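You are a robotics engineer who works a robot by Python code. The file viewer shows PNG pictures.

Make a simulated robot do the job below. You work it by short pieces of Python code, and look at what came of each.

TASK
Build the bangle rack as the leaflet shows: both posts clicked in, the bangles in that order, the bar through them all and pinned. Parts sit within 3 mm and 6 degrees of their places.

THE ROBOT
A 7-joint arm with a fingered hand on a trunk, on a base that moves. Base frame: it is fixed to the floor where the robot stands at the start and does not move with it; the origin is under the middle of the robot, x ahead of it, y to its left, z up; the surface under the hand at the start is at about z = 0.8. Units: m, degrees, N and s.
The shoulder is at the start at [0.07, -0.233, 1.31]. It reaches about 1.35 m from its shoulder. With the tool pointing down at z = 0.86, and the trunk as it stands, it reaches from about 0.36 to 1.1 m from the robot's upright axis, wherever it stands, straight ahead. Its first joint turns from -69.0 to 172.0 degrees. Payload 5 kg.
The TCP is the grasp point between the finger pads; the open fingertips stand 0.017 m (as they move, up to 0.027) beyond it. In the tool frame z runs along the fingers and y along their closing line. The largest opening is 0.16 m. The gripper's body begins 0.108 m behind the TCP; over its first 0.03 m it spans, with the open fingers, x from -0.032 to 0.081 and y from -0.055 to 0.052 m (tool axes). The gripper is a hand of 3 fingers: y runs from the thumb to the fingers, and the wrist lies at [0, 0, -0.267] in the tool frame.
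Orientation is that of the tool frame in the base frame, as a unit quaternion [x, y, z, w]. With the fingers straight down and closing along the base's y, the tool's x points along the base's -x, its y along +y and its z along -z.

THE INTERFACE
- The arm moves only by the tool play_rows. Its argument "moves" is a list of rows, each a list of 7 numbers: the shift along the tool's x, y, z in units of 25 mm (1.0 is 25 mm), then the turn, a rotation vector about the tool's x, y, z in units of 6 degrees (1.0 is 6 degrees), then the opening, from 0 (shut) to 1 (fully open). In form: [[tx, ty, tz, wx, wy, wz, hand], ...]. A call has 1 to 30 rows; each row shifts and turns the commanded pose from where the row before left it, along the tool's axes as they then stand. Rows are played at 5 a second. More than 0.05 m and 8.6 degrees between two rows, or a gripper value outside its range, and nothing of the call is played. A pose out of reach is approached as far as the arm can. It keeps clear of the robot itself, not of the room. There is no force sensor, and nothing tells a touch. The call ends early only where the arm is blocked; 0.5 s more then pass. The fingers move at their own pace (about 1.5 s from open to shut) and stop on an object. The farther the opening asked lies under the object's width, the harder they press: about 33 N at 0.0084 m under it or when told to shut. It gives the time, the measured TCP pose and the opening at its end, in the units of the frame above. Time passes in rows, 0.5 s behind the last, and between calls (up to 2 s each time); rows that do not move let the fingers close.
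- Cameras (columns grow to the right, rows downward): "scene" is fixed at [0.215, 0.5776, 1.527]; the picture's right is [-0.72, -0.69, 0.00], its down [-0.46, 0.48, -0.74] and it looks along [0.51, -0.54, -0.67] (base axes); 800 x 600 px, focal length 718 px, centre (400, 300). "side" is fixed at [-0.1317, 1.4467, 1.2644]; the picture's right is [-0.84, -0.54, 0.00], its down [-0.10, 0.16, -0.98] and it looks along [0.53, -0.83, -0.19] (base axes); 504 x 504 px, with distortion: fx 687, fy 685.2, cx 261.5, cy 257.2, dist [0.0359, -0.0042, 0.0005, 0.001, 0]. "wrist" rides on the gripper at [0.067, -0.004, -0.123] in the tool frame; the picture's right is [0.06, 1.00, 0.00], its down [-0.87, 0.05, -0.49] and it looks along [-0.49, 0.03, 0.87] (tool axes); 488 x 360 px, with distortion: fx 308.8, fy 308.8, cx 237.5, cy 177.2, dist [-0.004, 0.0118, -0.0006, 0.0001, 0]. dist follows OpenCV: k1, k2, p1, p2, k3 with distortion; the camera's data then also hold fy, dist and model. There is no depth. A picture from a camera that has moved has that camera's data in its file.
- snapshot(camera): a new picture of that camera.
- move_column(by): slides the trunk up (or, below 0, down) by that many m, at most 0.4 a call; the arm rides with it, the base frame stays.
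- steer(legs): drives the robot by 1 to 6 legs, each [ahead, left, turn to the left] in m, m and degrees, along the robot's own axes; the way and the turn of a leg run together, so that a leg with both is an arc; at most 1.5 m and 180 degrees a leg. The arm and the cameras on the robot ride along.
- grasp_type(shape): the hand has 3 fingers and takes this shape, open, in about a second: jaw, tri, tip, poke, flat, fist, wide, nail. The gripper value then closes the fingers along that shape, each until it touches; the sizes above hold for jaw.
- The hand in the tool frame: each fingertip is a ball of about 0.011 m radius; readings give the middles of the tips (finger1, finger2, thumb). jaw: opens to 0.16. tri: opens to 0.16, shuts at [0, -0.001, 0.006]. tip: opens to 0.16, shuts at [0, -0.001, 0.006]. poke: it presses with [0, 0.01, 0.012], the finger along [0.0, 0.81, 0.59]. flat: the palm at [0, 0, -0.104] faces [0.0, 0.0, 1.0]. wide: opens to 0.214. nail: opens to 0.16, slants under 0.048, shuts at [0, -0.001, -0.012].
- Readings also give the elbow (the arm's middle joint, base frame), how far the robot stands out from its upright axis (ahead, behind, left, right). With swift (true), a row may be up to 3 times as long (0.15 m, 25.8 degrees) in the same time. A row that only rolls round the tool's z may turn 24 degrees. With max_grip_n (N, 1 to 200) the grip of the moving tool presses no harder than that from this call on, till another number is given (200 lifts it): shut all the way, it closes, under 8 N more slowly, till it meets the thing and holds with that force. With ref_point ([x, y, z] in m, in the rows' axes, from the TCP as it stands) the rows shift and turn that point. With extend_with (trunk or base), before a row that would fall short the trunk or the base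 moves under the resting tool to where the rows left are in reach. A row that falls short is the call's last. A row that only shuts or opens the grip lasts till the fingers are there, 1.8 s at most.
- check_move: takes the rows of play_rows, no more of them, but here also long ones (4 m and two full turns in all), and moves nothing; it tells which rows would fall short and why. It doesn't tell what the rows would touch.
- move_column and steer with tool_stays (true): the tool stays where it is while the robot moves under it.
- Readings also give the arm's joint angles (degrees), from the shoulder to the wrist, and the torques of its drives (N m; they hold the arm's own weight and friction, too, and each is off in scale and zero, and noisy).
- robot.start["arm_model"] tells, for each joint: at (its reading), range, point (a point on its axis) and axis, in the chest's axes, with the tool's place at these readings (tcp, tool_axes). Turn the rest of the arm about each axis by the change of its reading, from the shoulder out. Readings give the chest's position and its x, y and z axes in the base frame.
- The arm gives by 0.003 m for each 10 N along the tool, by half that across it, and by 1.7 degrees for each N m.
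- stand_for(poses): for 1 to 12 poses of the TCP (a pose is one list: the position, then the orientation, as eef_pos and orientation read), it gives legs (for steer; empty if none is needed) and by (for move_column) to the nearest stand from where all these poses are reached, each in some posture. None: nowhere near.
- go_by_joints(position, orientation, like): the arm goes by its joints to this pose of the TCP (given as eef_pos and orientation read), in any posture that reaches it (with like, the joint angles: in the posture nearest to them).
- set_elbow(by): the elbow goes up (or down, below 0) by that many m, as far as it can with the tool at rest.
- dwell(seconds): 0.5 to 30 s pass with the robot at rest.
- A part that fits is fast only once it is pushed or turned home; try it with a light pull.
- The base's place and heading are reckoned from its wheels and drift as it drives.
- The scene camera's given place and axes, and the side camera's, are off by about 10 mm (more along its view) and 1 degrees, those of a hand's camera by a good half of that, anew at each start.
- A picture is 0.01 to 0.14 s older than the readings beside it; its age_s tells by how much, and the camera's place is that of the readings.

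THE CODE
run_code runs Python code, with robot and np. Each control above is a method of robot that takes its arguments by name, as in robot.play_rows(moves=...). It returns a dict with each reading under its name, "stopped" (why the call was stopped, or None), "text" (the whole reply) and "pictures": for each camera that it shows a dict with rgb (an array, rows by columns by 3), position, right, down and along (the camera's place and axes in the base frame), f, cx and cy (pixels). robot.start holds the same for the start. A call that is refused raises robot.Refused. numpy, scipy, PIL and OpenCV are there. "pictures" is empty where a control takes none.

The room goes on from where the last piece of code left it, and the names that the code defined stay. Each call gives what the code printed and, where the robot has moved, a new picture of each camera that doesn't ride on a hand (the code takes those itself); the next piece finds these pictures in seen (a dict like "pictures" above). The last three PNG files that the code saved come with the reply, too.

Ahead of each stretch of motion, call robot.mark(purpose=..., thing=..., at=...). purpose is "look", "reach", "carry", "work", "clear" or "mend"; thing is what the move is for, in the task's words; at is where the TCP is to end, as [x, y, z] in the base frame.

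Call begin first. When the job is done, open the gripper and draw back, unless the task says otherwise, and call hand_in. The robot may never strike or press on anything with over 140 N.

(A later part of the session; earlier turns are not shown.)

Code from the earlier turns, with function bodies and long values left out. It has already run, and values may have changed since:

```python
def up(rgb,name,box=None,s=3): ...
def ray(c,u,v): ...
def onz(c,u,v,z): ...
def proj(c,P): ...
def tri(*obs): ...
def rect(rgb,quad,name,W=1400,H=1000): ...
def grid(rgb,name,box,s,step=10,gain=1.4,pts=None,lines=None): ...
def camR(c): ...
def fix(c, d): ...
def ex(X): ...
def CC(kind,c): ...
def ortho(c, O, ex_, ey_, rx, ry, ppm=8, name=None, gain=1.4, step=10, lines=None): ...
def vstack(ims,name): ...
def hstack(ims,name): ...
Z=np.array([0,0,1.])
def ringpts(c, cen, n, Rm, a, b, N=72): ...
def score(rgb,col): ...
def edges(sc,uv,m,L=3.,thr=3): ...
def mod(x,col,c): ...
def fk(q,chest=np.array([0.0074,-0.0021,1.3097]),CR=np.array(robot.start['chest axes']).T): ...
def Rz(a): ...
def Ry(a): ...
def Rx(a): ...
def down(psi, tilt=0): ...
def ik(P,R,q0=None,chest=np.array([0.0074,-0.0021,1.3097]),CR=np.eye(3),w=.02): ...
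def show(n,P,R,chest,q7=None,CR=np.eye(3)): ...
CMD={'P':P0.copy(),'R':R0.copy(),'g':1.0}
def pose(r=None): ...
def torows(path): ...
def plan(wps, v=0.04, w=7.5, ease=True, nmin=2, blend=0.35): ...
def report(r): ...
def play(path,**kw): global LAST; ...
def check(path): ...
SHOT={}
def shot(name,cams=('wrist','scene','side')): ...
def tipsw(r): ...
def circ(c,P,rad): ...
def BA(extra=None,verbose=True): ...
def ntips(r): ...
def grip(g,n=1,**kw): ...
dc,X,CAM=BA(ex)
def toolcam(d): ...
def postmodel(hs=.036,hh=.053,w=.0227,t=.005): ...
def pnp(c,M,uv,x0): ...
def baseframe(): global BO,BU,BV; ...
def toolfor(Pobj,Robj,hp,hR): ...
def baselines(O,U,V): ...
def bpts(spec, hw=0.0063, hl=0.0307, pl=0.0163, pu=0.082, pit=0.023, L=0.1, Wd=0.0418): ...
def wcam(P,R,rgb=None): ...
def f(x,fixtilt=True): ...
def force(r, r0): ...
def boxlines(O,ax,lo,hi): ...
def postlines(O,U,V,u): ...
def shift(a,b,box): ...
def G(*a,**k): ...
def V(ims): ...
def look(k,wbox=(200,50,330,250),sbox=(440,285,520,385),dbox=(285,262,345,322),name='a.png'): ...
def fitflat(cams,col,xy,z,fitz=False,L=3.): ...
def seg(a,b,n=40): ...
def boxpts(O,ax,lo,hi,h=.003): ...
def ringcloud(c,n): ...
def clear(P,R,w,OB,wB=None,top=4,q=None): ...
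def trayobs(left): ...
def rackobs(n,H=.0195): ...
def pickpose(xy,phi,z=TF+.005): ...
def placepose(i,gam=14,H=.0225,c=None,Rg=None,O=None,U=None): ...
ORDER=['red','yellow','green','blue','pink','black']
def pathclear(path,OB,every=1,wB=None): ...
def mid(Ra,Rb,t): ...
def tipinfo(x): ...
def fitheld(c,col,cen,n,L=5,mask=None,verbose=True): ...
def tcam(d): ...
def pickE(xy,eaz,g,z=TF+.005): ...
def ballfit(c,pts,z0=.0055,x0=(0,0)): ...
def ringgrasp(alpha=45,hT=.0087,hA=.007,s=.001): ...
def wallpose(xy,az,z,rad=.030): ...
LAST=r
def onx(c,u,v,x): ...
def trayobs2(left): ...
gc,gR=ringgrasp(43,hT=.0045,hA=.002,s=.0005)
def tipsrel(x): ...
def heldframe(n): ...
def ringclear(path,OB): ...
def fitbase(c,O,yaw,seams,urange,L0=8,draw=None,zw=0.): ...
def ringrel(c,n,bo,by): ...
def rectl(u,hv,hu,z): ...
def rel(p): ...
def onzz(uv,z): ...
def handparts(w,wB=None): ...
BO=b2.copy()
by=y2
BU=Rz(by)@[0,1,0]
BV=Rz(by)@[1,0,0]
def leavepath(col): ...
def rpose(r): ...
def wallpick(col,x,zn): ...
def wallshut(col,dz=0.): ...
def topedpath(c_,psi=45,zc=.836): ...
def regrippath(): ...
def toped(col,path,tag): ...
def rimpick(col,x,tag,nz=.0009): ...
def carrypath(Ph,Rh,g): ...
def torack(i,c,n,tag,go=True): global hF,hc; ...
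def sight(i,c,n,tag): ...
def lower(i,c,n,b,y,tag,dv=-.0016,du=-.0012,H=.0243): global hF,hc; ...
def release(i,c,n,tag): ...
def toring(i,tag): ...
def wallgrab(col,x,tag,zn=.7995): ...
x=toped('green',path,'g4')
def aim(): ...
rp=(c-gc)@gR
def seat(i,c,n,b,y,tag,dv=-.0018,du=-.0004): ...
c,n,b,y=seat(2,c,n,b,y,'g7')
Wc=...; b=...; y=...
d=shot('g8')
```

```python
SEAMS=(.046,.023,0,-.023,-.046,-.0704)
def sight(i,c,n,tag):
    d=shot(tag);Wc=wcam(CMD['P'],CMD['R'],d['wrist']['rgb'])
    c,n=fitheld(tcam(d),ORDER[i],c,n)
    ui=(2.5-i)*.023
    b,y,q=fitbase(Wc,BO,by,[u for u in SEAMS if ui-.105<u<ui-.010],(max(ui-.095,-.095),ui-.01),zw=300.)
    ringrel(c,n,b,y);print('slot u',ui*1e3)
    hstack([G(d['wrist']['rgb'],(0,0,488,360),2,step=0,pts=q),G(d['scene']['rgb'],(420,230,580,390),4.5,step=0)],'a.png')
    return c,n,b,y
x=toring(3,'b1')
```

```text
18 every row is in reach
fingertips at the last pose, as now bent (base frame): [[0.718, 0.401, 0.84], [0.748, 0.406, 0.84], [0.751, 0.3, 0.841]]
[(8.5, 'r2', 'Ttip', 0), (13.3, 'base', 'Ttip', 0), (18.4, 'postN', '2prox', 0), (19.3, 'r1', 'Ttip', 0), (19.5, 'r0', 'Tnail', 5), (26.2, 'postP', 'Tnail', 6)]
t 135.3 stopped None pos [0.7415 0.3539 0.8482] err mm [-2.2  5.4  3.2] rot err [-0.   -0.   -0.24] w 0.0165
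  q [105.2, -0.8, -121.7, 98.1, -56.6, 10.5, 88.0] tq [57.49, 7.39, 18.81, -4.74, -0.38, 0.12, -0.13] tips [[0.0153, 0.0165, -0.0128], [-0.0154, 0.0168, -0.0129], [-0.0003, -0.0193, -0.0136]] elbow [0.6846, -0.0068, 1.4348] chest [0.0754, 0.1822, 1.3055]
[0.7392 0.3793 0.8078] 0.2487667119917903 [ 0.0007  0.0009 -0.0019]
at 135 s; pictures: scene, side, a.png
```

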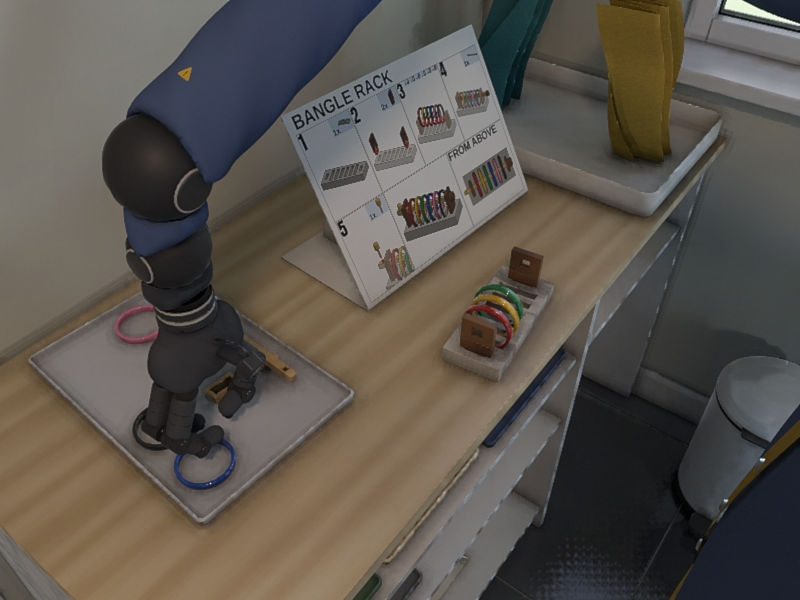

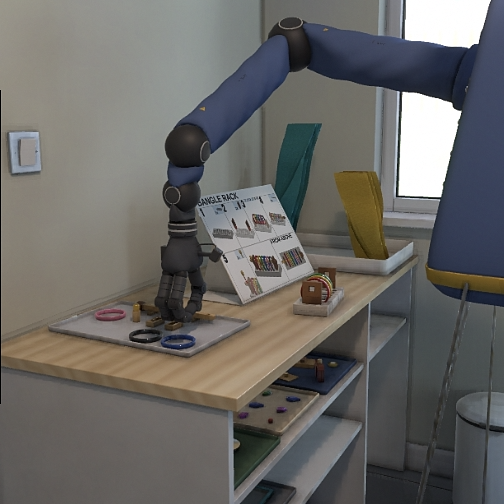

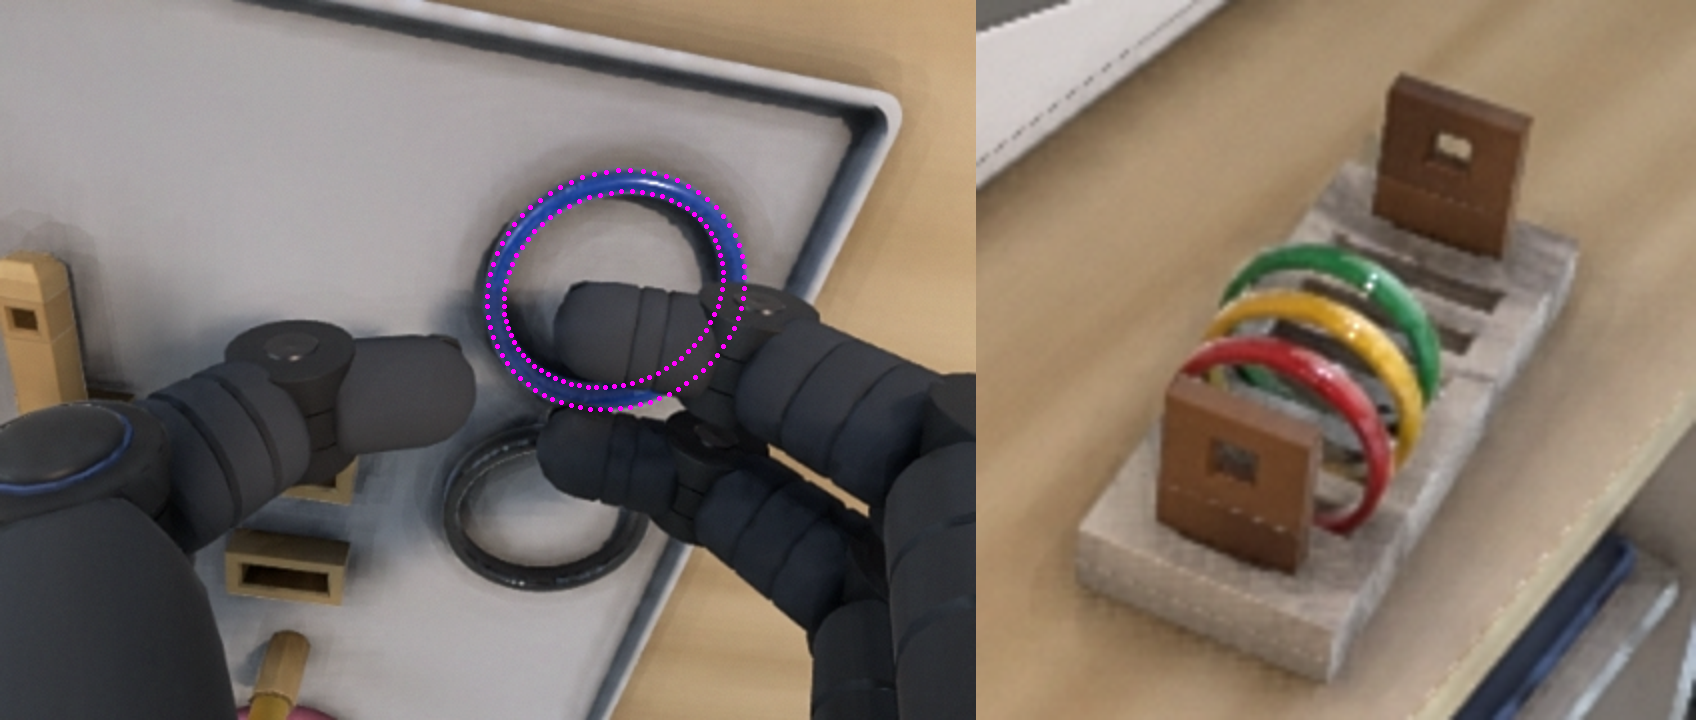

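```python
d=shot('b1x',('wrist',))
hstack([G(SHOT[k]['wrist']['rgb'],(200,120,330,260),4.5,gain=2) for k in('y1','g1','b1x')],'a.png')
```

```text
at 135 s; pictures: a.png
```

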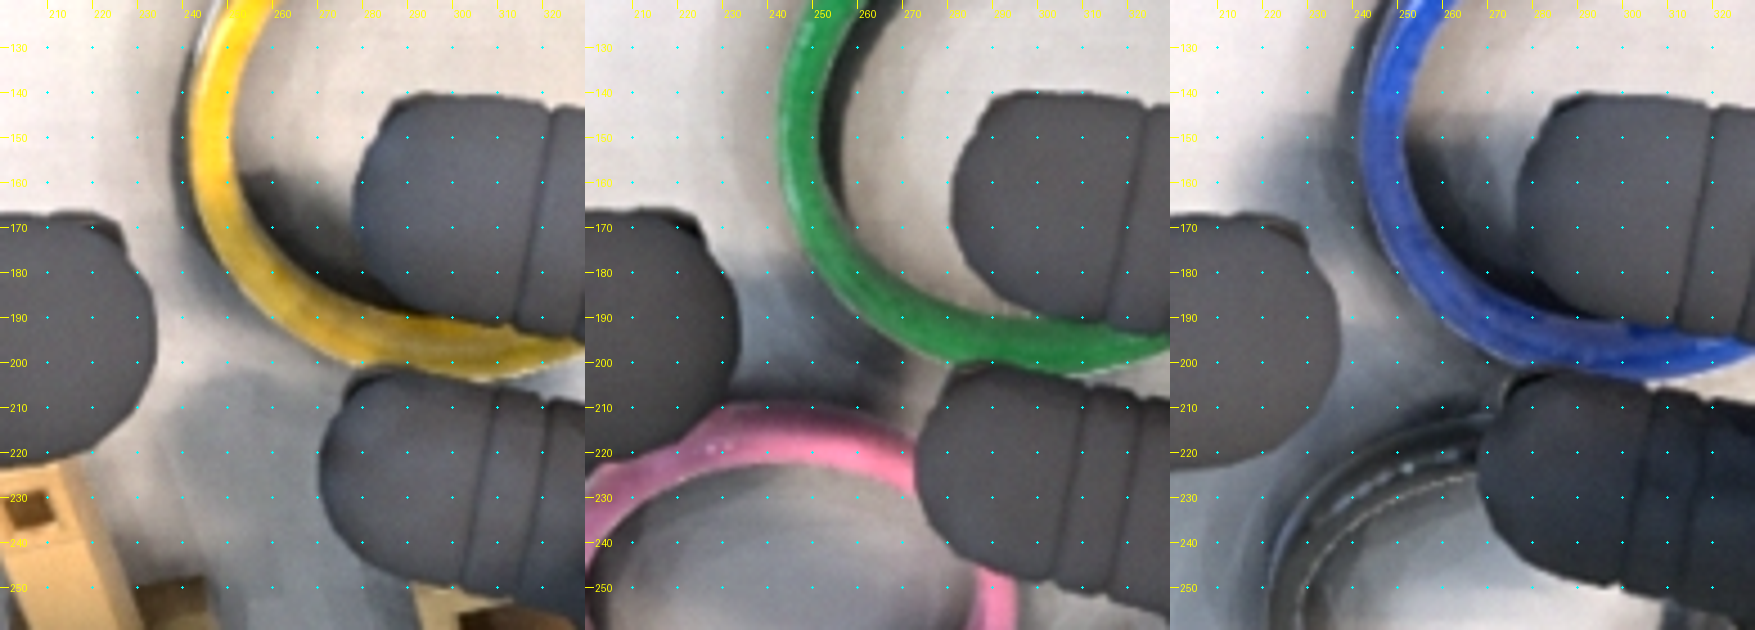

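```python
c_,n_=wallgrab('blue',x,'b2')
path=topedpath(c_,zc=.838);check(path);hc,hF=c_,heldframe(n_)
OB=trayobs2(ORDER[4:]);pathclear(path,OB);ringclear(path[:-3],OB)
```

```text
t 136.9 stopped None pos [0.7434 0.3546 0.802 ] err mm [-1.1  5.2  2.5] rot err [ 0.    0.   -0.36] w 0.017
  q [102.0, -1.9, -123.8, 96.0, -55.0, 8.2, 87.2] tq [52.84, 4.97, 18.98, -4.97, -0.31, 0.75, 0.1] tips [[0.0155, 0.0189, -0.0116], [-0.0159, 0.0188, -0.0124], [0.0002, -0.0211, -0.0125]] elbow [0.6932, -0.0008, 1.4018] chest [0.0753, 0.1823, 1.3056]
ring in tool [ 0.1 29.7 -8.1]
t 137.6 stopped None pos [0.7422 0.3541 0.803 ] err mm [-2.3  4.7  3.5] rot err [ 0.11  0.01 -0.24] w 0.0087
  q [102.0, -1.9, -123.8, 95.9, -54.9, 8.2, 87.2] tq [54.96, 6.11, 16.77, -5.98, -1.16, 0.38, 0.03] tips [[0.0152, 0.0149, -0.0108], [-0.0152, 0.0136, -0.011], [-0.0007, -0.017, -0.013]] elbow [0.692, -0.0012, 1.4021] chest [0.075, 0.1827, 1.3055]
t 138.8 stopped None pos [0.7417 0.3529 0.8317] err mm [-2.8  3.5  2.2] rot err [ 0.    0.   -0.24] w 0.0087
  q [103.8, -1.1, -122.2, 97.3, -56.3, 9.4, 87.6] tq [55.85, 7.73, 19.01, -5.45, -0.47, 0.19, -0.15] tips [[0.0147, 0.0143, -0.012], [-0.0152, 0.0151, -0.0127], [-0.0001, -0.0161, -0.0137]] elbow [0.6892, -0.0093, 1.4204] chest [0.0753, 0.1827, 1.3054]
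ring in tool [-0.4 30.2 -7.8] [-0.006   0.0224 -0.9997]
9 every row is in reach
fingertips at the last pose, as now bent (base frame): [[0.84, 0.282, 0.829], [0.86, 0.304, 0.829], [0.871, 0.271, 0.831]]
[(4.0, 'hold', '2tip', 8), (8.4, 'bar', 'Tdip', 8), (30.2, 'pin', 'Tdip', 8), (33.5, 'black', '2tip', 2), (50.7, 'rim', 'Tdip', 8), (76.0, 'pink', 'Tdip', 8)]
ring clearance (np.float64(25.5), 0)
at 139 s; pictures: scene, side, a.png
```

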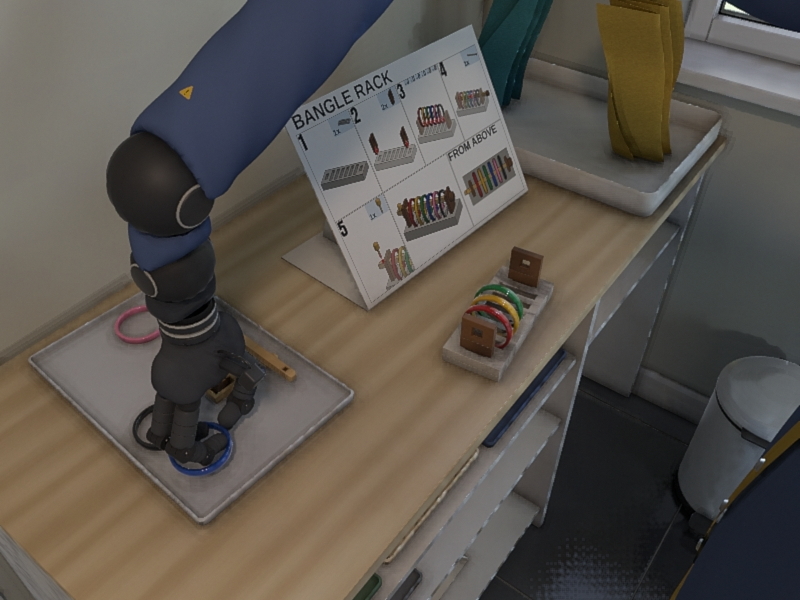

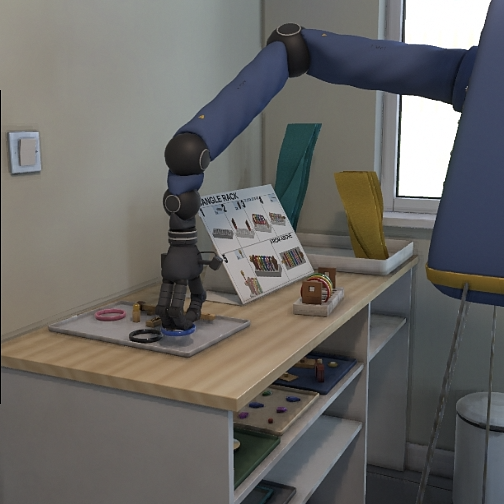

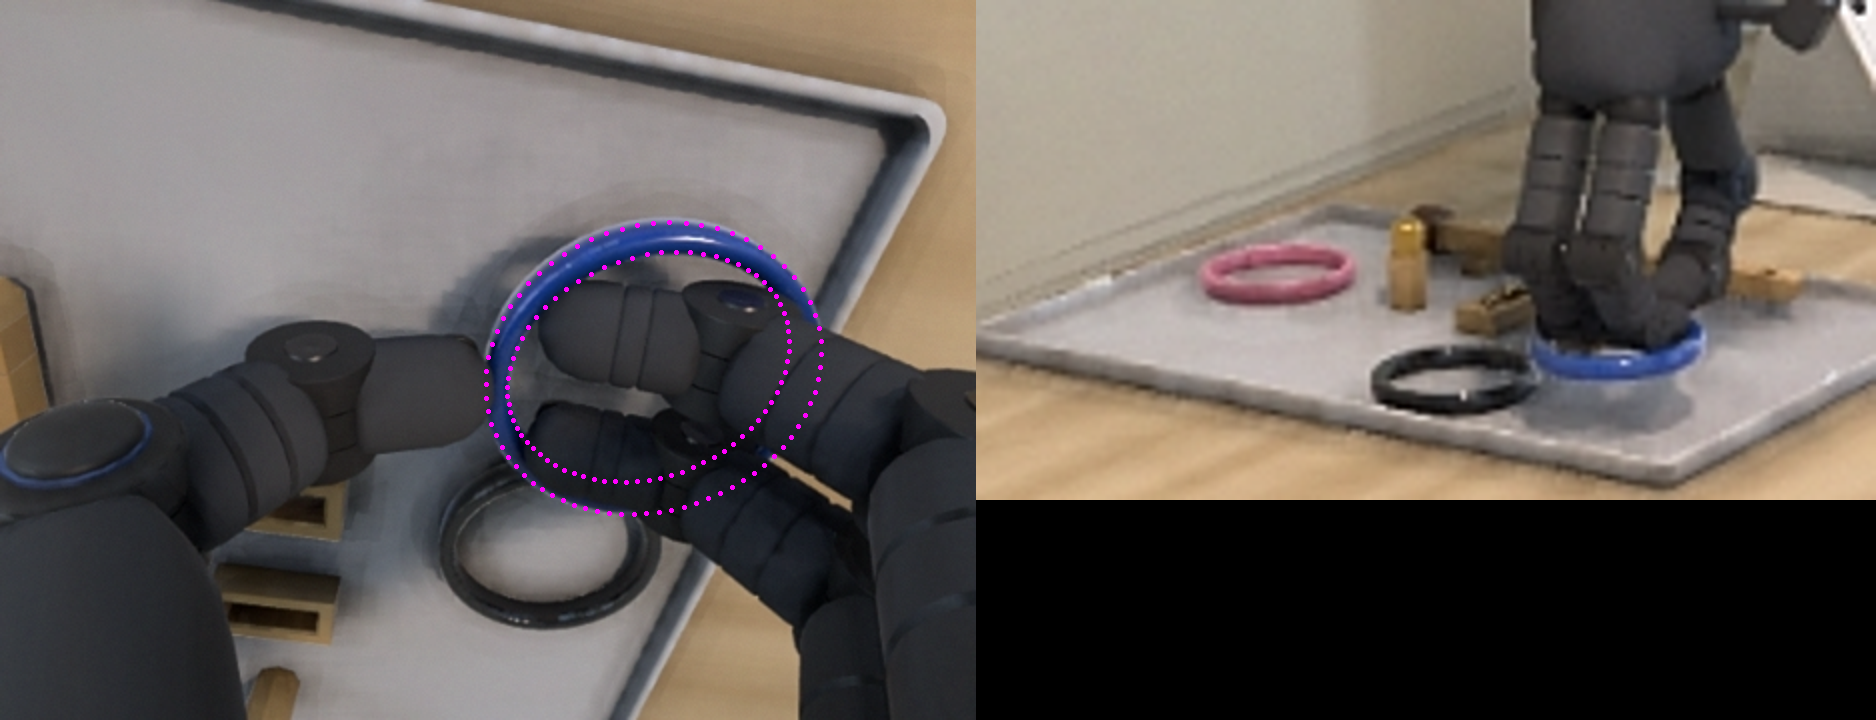

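```python
x=toped('blue',path,'b4')
assert np.abs(x-[.842,.301,.8205]).max()<.006
c,n=rimpick('blue',x,'b5')
torack(3,c,n,'b6',False)
for i in(3,4,5):
    Pl,Rl=placepose(i,15.5,.0243,c,heldframe(n),aim(),BU);print(i,clear(Pl,Rl,.069,rackobs(i,.022),wB=.058),clear(Pl,Rl,.082,rackobs(i,.022)))
```

```text
t 140.9 stopped None pos [0.8601 0.2814 0.8173] err mm [-2.2  2.7  2.3] rot err [-0.06 -0.15 -0.23] w 0.0087
  q [103.2, 2.6, -127.6, 86.3, -53.8, 15.0, 39.4] tq [61.32, 4.98, 16.63, -6.86, -0.41, 0.41, -0.18] tips [[0.0147, 0.0143, -0.012], [-0.015, 0.0142, -0.0119], [-0.0001, -0.0161, -0.0137]] elbow [0.6911, -0.0443, 1.4091] chest [0.0757, 0.182, 1.304]
t 142.0 stopped None pos [0.8604 0.281  0.8172] err mm [-1.9  2.3  2.2] rot err [ 0.09 -0.21 -0.33] w 0.0165
  q [103.2, 2.6, -127.6, 86.3, -53.7, 14.8, 39.5] tq [60.15, 4.12, 18.16, -6.35, -0.49, 0.17, -0.11] tips [[0.0139, 0.0184, -0.0119], [-0.0149, 0.0193, -0.0107], [0.0004, -0.0209, -0.0132]] elbow [0.6911, -0.0443, 1.4091] chest [0.0756, 0.1818, 1.304]
t 144.4 stopped None pos [0.8404 0.3043 0.8565] err mm [-2.   3.7  2.8] rot err [-0.2  -0.16  0.  ] w 0.0804
  q [97.3, 23.4, -123.8, 112.4, -21.0, -29.5, 34.5] tq [54.72, 1.41, 20.4, -0.92, 1.61, -0.49, -0.07] tips [[0.0149, 0.0511, 0.0061], [-0.015, 0.0512, 0.0054], [0.0002, -0.052, 0.0053]] elbow [0.6665, -0.2434, 1.3499] chest [0.0754, 0.1793, 1.303]
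ring on holders [0.8415 0.2997 0.8195] 0.39
t 145.6 stopped None pos [0.8397 0.3026 0.832 ] err mm [-2.9  2.6  1.7] rot err [-0.14 -0.15  0.14] w 0.0762
  q [94.9, 23.3, -124.5, 111.0, -18.8, -30.1, 32.0] tq [54.79, 2.89, 19.93, 0.57, 1.82, -0.42, -0.02] tips [[0.0151, 0.049, 0.0065], [-0.0146, 0.0495, 0.0063], [0.0002, -0.0493, 0.0055]] elbow [0.664, -0.2447, 1.3321] chest [0.0755, 0.1807, 1.3056]
ring cen [ 8.3 -1.6  5.3] n [-0.6804  0.0994 -0.726 ] rel to plan (d,e,n) mm [-0.9  1.5  2.6] tilt [-0.  -0.1] med 0.44 225
off [-0.6  1.2  1.7]
t 146.8 stopped None pos [0.8394 0.3025 0.8326] err mm [-2.9  3.8  0.6] rot err [-0.14 -0.15  0.14] w 0.0683
  q [95.1, 23.4, -124.5, 111.2, -18.9, -30.1, 32.1] tq [54.83, 1.93, 21.63, -0.14, 1.72, -0.28, -0.28] tips [[0.0142, 0.0461, 0.0027], [-0.015, 0.0395, 0.0033], [-0.0001, -0.0438, 0.002]] elbow [0.668, -0.2426, 1.3354] chest [0.0754, 0.1807, 1.3056]
t 147.9 stopped None pos [0.8395 0.3025 0.8542] err mm [-2.8  3.8  0.2] rot err [-0.17 -0.26 -0.02] w 0.0683
  q [97.1, 23.7, -123.8, 112.4, -20.7, -29.4, 34.0] tq [53.4, 3.04, 22.33, -0.73, 1.73, -0.46, -0.12] tips [[0.0142, 0.0461, 0.0027], [-0.015, 0.0395, 0.0033], [-0.0001, -0.0438, 0.002]] elbow [0.666, -0.2444, 1.3497] chest [0.0751, 0.1806, 1.3045]
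ring cen [9.8 1.  3.7] n [-0.6776  0.0971 -0.729 ] rel to plan (d,e,n) mm [1.9 3.4 3. ] tilt [-0.1  0.1] med 0.41 224
[(8.4, 'r2', 'Tnail', 20), (17.4, 'base', 'Tnail', 20), (23.7, 'postN', '2mid', 20), (28.4, 'r1', 'Tnail', 15), (29.3, 'hold', 'Tnail', 0), (34.3, 'bar', 'Ttip', 0)]
ring clearance (np.float64(12.1), 18)
21 every row is in reach
fingertips at the last pose, as now bent (base frame): [[0.678, -0.052, 0.881], [0.678, -0.072, 0.858], [0.593, -0.075, 0.857]]
3 [(-2.3, 'base', 'Ttip'), (7.6, 'postN', '2prox'), (10.8, 'r2', 'Ttip'), (30.6, 'r1', 'Tnail')] [(0.4, 'base', 'Ttip'), (10.2, 'postN', '2prox'), (14.5, 'r2', 'Ttip'), (33.4, 'r1', 'Ttip')]
4 [(-2.2, 'base', 'Ttip'), (10.8, 'r3', 'Ttip'), (13.3, 'postN', '2dip'), (30.6, 'r2', 'Tnail')] [(0.4, 'base', 'Ttip'), (14.5, 'r3', 'Ttip'), (22.4, 'postN', '2prox'), (33.4, 'r2', 'Ttip')]
5 [(-2.3, 'base', 'Ttip'), (8.3, 'postN', '2tip'), (10.8, 'r4', 'Ttip'), (30.6, 'r3', 'Tnail')] [(0.3, 'base', 'Ttip'), (14.5, 'r4', 'Ttip'), (20.1, 'postN', '2tip'), (33.4, 'r3', 'Ttip')]
at 148 s; pictures: scene, side, a.png
```

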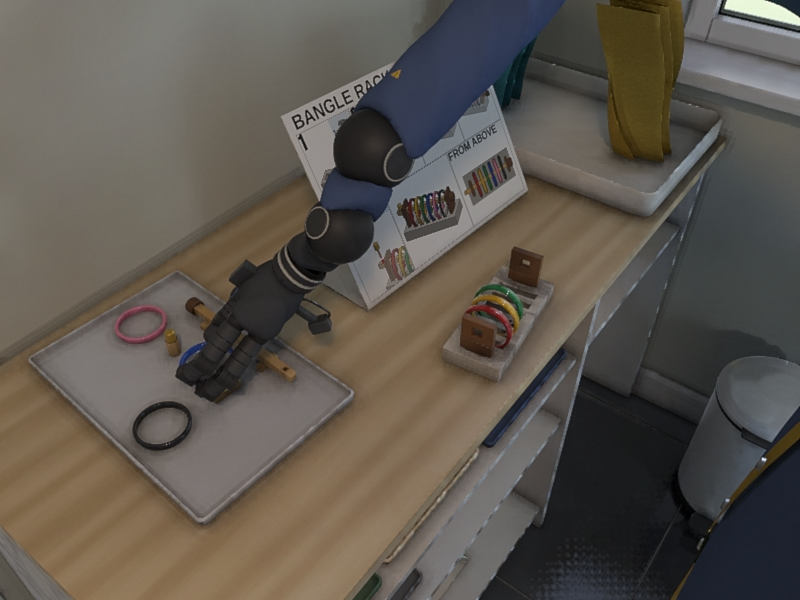

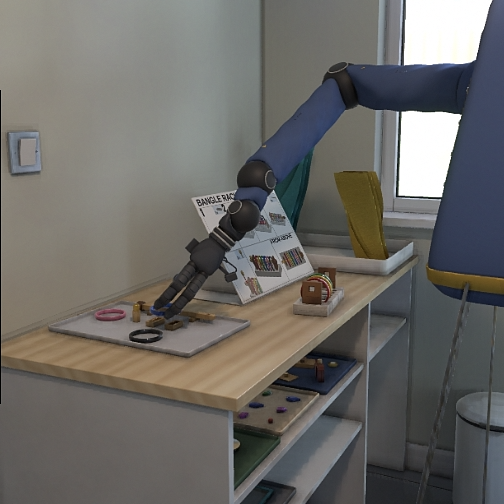

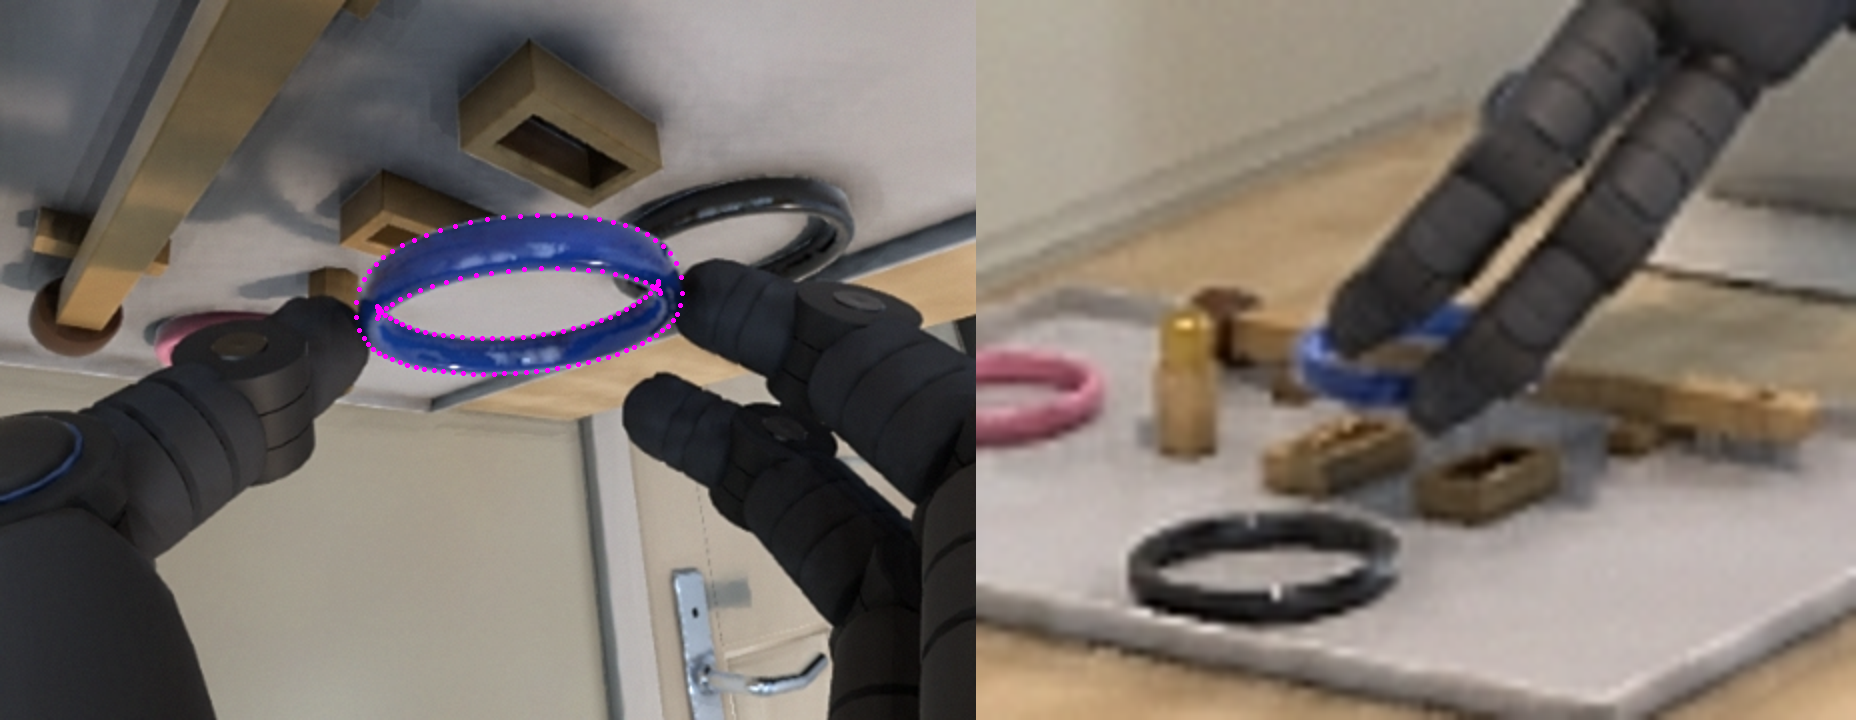

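```python
def aim(): return BO+BV*.0005+BU*.0003+Z*.0002
c,n,b,y=torack(3,c,n,'b6')
```

```text
[(9.1, 'r2', 'Tnail', 20), (17.4, 'base', 'Tnail', 20), (22.8, 'postN', '2mid', 20), (28.2, 'r1', 'Tnail', 15), (29.3, 'hold', 'Tnail', 0), (34.3, 'bar', 'Ttip', 0)]
ring clearance (np.float64(12.0), 18)
t 153.3 stopped None pos [ 0.6345 -0.0696  0.8654] err mm [-3.3  5.3  0.4] rot err [-0.11 -0.19 -0.13] w 0.0683
  q [94.3, 73.6, -121.1, 120.5, -32.0, 22.8, 124.8] tq [30.53, -0.53, 20.4, 0.74, 1.41, 1.25, 0.09] tips [[0.0142, 0.0461, 0.0027], [-0.015, 0.0395, 0.0033], [-0.0001, -0.0438, 0.002]] elbow [0.329, -0.581, 1.3032] chest [0.0732, 0.1761, 1.3055]
ring cen [9.7 1.  4.1] n [-0.675   0.1027 -0.7306] rel to plan (d,e,n) mm [1.8 3.  2.8] tilt [0.2 0.2] med 0.36 228
base [ 0.6349 -0.056   0.8249] yaw 14.08 med 0.25 75 52
ring centre (v,u,z) mm [-0.5 -9.5 44.6] yaw 0.3 lean 0.2
slot u -11.5
at 153 s; pictures: scene, side, a.png
```

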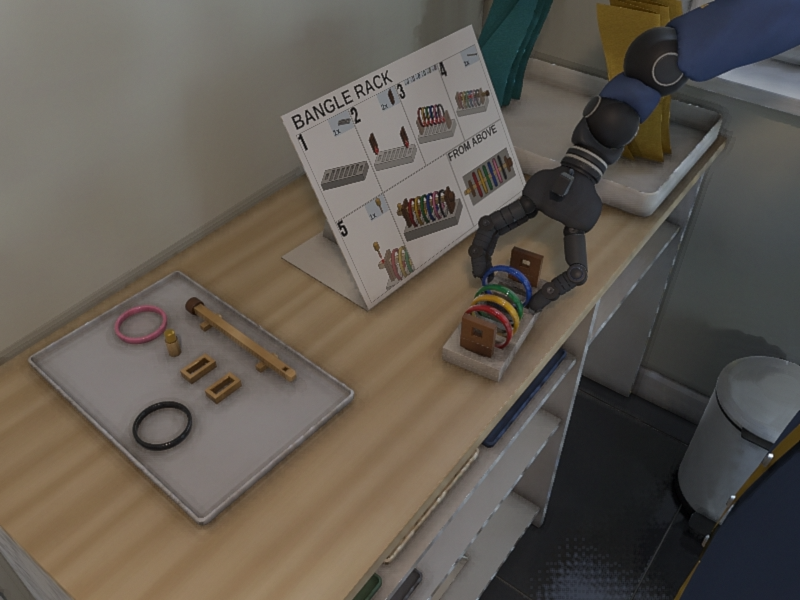

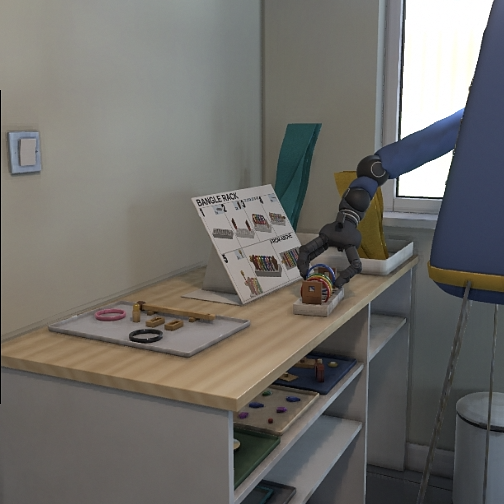

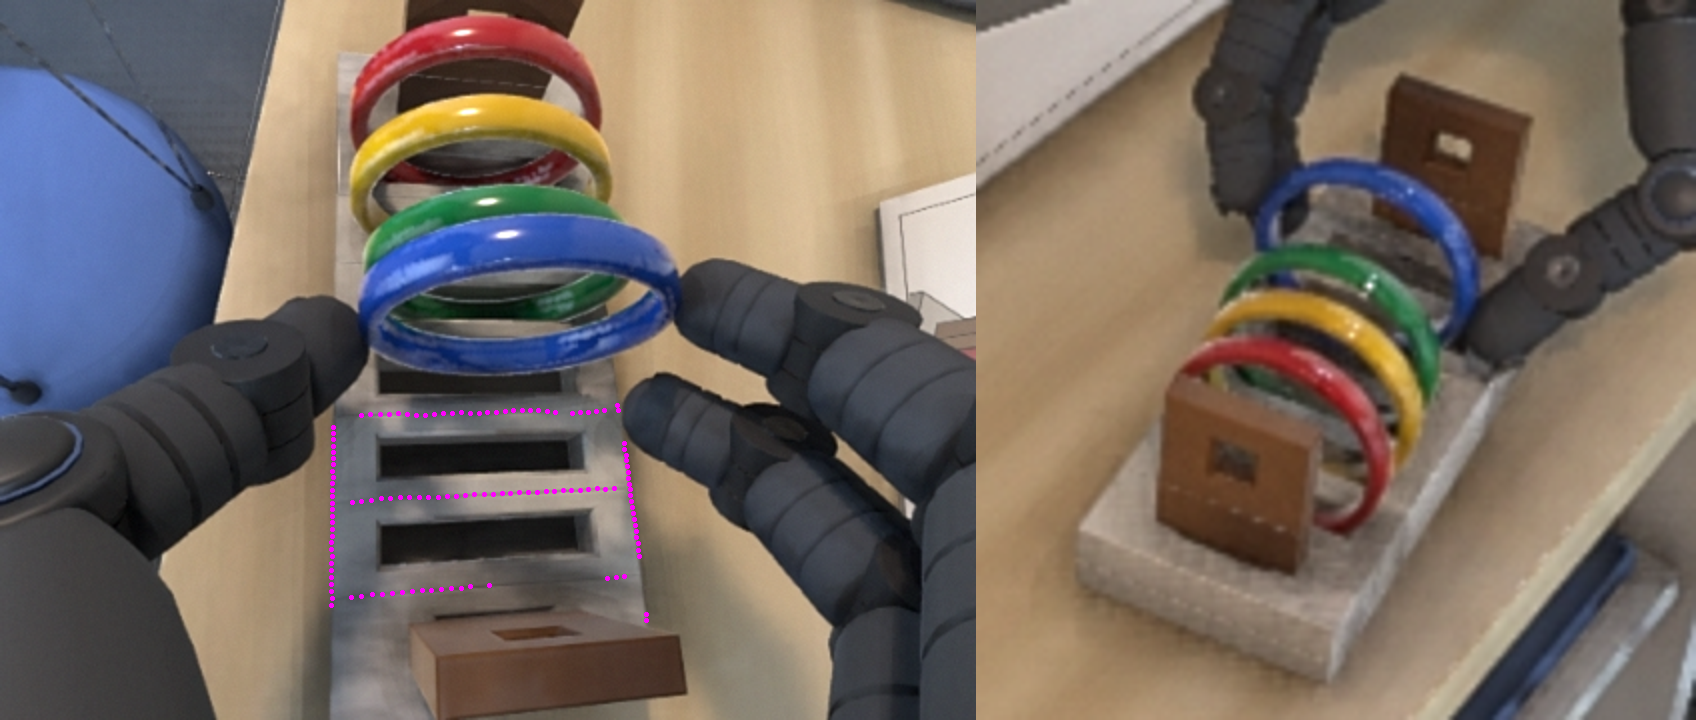

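```python
def seat(i,c,n,b,y,tag,dv=-.0012,du=-.0004,H=.0252):
    c,n,b,y=lower(i,c,n,b,y,tag+'a',dv=dv,du=du,H=H)
    C=(CMD['P']+CMD['R']@c-b)@Rz(y);N=(CMD['R']@n)@Rz(y)
    assert abs(C[0])<.003 and abs(C[1]-(2.5-i)*.023)<.0025 and C[2]<.0285 and abs(N[2])<.08
    return release(i,c,n,tag+'b')
c,n,b,y=seat(3,c,n,b,y,'b7')
```

```text
move mm [ -0.7  -2.3 -19.4]
t 155.3 stopped None pos [ 0.6342 -0.0724  0.8447] err mm [-3.5  4.9 -0.9] rot err [ 0.13 -0.43  0.06] w 0.0683
  q [92.1, 73.3, -121.3, 119.2, -30.3, 22.6, 123.3] tq [29.18, 2.17, 18.8, 3.52, 1.2, 0.99, 0.07] tips [[0.0142, 0.0461, 0.0027], [-0.015, 0.0395, 0.0033], [-0.0001, -0.0438, 0.002]] elbow [0.3326, -0.5775, 1.2945] chest [0.0731, 0.1762, 1.3055]
ring cen [9.8 1.  4.1] n [-0.6758  0.1036 -0.7298] rel to plan (d,e,n) mm [1.8 3.1 2.7] tilt [0.2 0.2] med 0.5 209
base [ 0.6353 -0.0549  0.8232] yaw 13.98 med 0.27 47 2
ring centre (v,u,z) mm [ -1.8 -12.8  27.1] yaw 0.2 lean -0.1
slot u -11.5
t 156.6 stopped None pos [ 0.634  -0.0724  0.8443] err mm [-3.7  4.9 -1.3] rot err [ 0.06 -0.3  -0.05] w 0.0817
  q [92.1, 73.3, -121.3, 119.2, -30.4, 22.6, 123.4] tq [31.74, 1.84, 18.48, 3.35, 1.47, 1.19, -0.03] tips [[0.0146, 0.0526, 0.0059], [-0.0148, 0.0518, 0.0058], [0.0006, -0.0522, 0.0039]] elbow [0.3326, -0.5775, 1.2945] chest [0.0733, 0.1761, 1.3055]
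ring cen [9.2 3.2 4.4] n [-0.6833  0.0984 -0.7235] rel to plan (d,e,n) mm [4.  2.2 3.1] tilt [-0.1 -0.4] med 0.53 208
base [ 0.6356 -0.0549  0.8235] yaw 13.93 med 0.27 67 13
ring centre (v,u,z) mm [  0.2 -13.1  26.4] yaw 0.0 lean -0.7
slot u -11.5
at 157 s; pictures: scene, side, a.png
```

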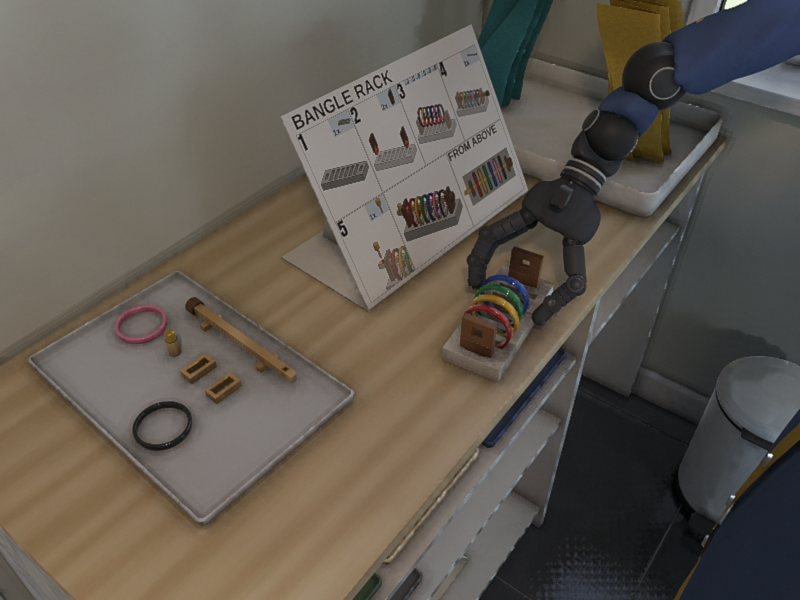

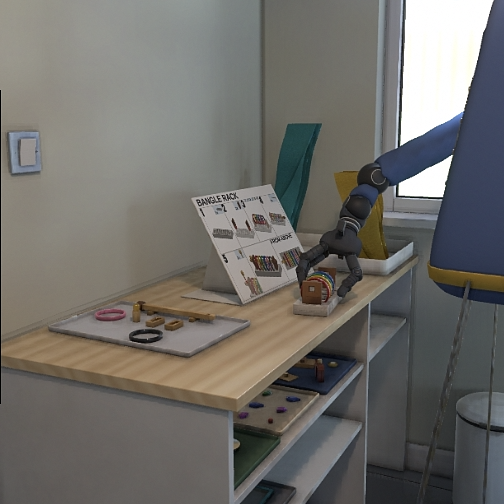

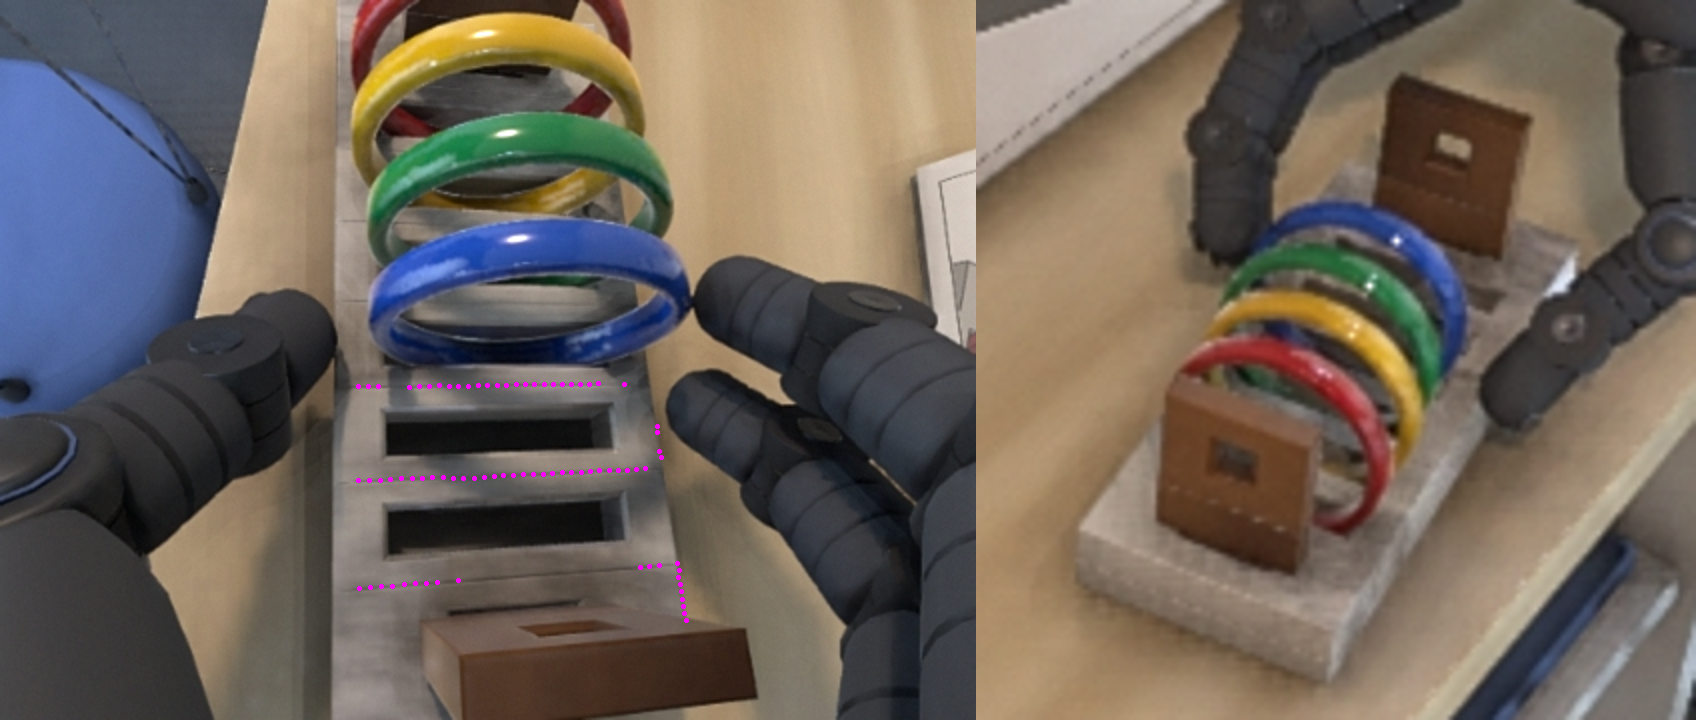

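```python
x=toring(4,'p1')
```

```text
20 every row is in reach
fingertips at the last pose, as now bent (base frame): [[0.979, 0.326, 0.842], [1.008, 0.333, 0.842], [1.021, 0.229, 0.844]]
[(-1.8, 'leaf', 'Tpip', 12), (8.6, 'r3', 'Ttip', 0), (14.7, 'base', 'Ttip', 0), (18.5, 'r2', 'Tnail', 4), (21.4, 'postN', '2prox', 0), (31.7, 'r1', 'Tnail', 4)]
t 161.0 stopped None pos [1.0069 0.2782 0.8478] err mm [-2.9  3.4  2.8] rot err [ 0.04 -0.34 -0.07] w 0.0172
  q [99.2, -3.2, -127.6, 59.2, -60.1, 26.1, 51.6] tq [65.47, 5.97, 15.4, -9.49, -0.42, 0.25, 0.01] tips [[0.0151, 0.0186, -0.0121], [-0.0154, 0.0198, -0.012], [-0.0002, -0.0213, -0.013]] elbow [0.6964, 0.0086, 1.3751] chest [0.077, 0.1832, 1.3075]
[1.0027 0.305  0.8071] 0.3234739862461222 [ 0.0008  0.0009 -0.0026]
at 161 s; pictures: scene, side, a.png
```

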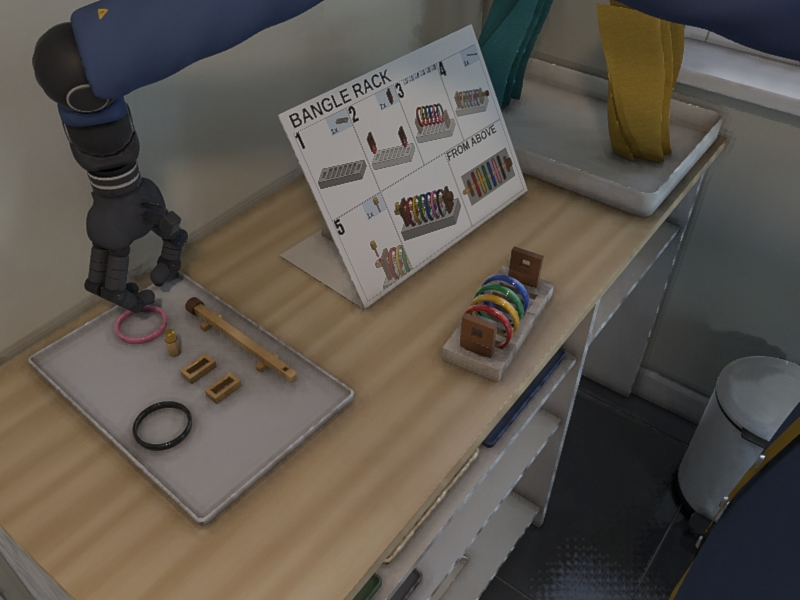

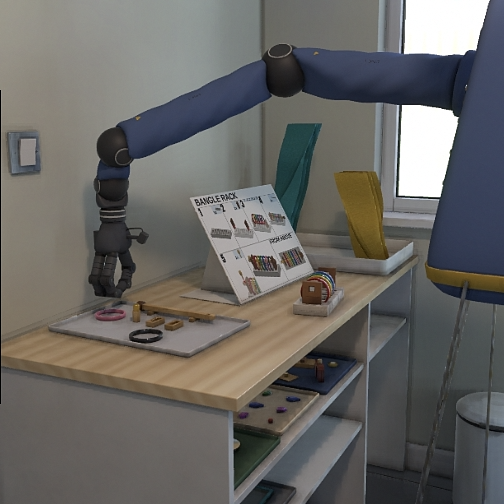

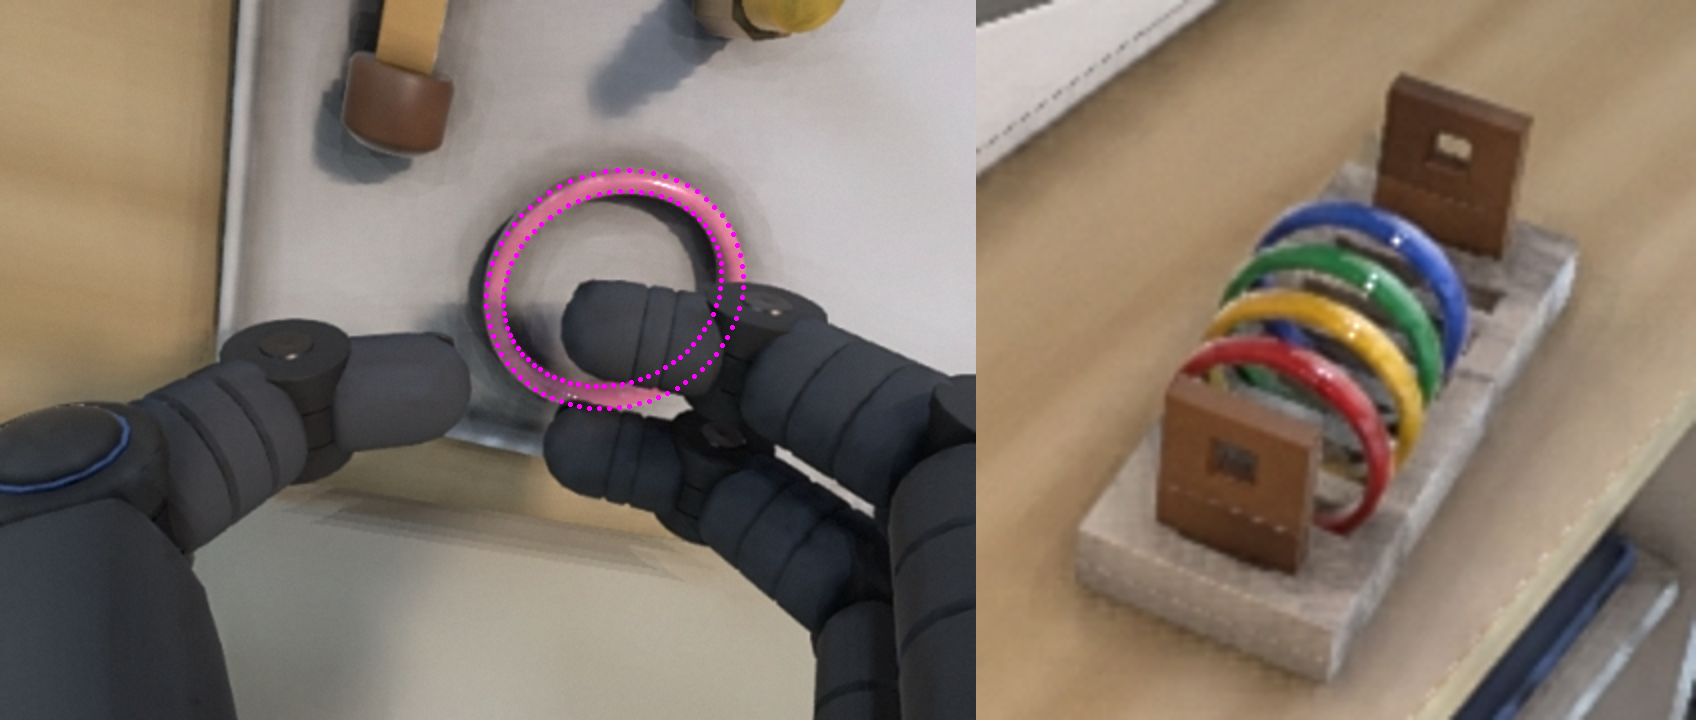

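```python
a=SHOT['b7b']['scene'];b_=SHOT['p1']['scene']
hstack([G(a['rgb'],(270,15,540,320),3,step=20),G(b_['rgb'],(270,15,540,320),3,step=20)],'a.png')
import cv2
ga=cv2.cvtColor(np.asarray(a['rgb']),cv2.COLOR_RGB2GRAY);gb=cv2.cvtColor(np.asarray(b_['rgb']),cv2.COLOR_RGB2GRAY)
Sc=CC('scene',b_)
for k in('lfBL','lfBR','lfTL','lfTR'):
    uv=proj(Sc,X[k]);uv=np.ravel(uv);p1,st,_=cv2.calcOpticalFlowPyrLK(ga,gb,np.float32([[uv]]),None,winSize=(21,21),maxLevel=2)
    print(k,X[k].round(3),uv.round(1),(p1.ravel()-uv).round(1),((onz(Sc,*p1.ravel(),X[k][2])-X[k])*1e3).round(1))
def pathclear(path,OB,every=1,wB=None,need=None):
    best={}
    for j,(p,R,g) in enumerate(path):
        for dd,k,nm in clear(p,R,g*.16,OB,wB,top=20):
            if k not in best or dd<best[k][0]: best[k]=(dd,k,nm,j)
    res=sorted(best.values());print(res[:6])
    assert res[0][0]>(2.5 if need is None else need) and ('leaf' not in best or best['leaf'][0]>20),'path too close'
```

```text
lfBL [0.79  0.056 0.803] [368.6 310.2] [-3.4 -1.3] [5.6 1.6 0. ]
lfBR [ 0.806 -0.358  0.806] [527.8 189.9] [-0.4  0.3] [-0.   1.2  0. ]
lfTL [0.937 0.063 1.064] [281.  116.5] [-2.4 -1.5] [ 5.5 -0.4  0. ]
lfTR [ 0.954 -0.354  1.065] [471.3  24.3] [ 0.1 -0.4] [ 1.  -1.3  0. ]
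at 161 s; pictures: a.png
```

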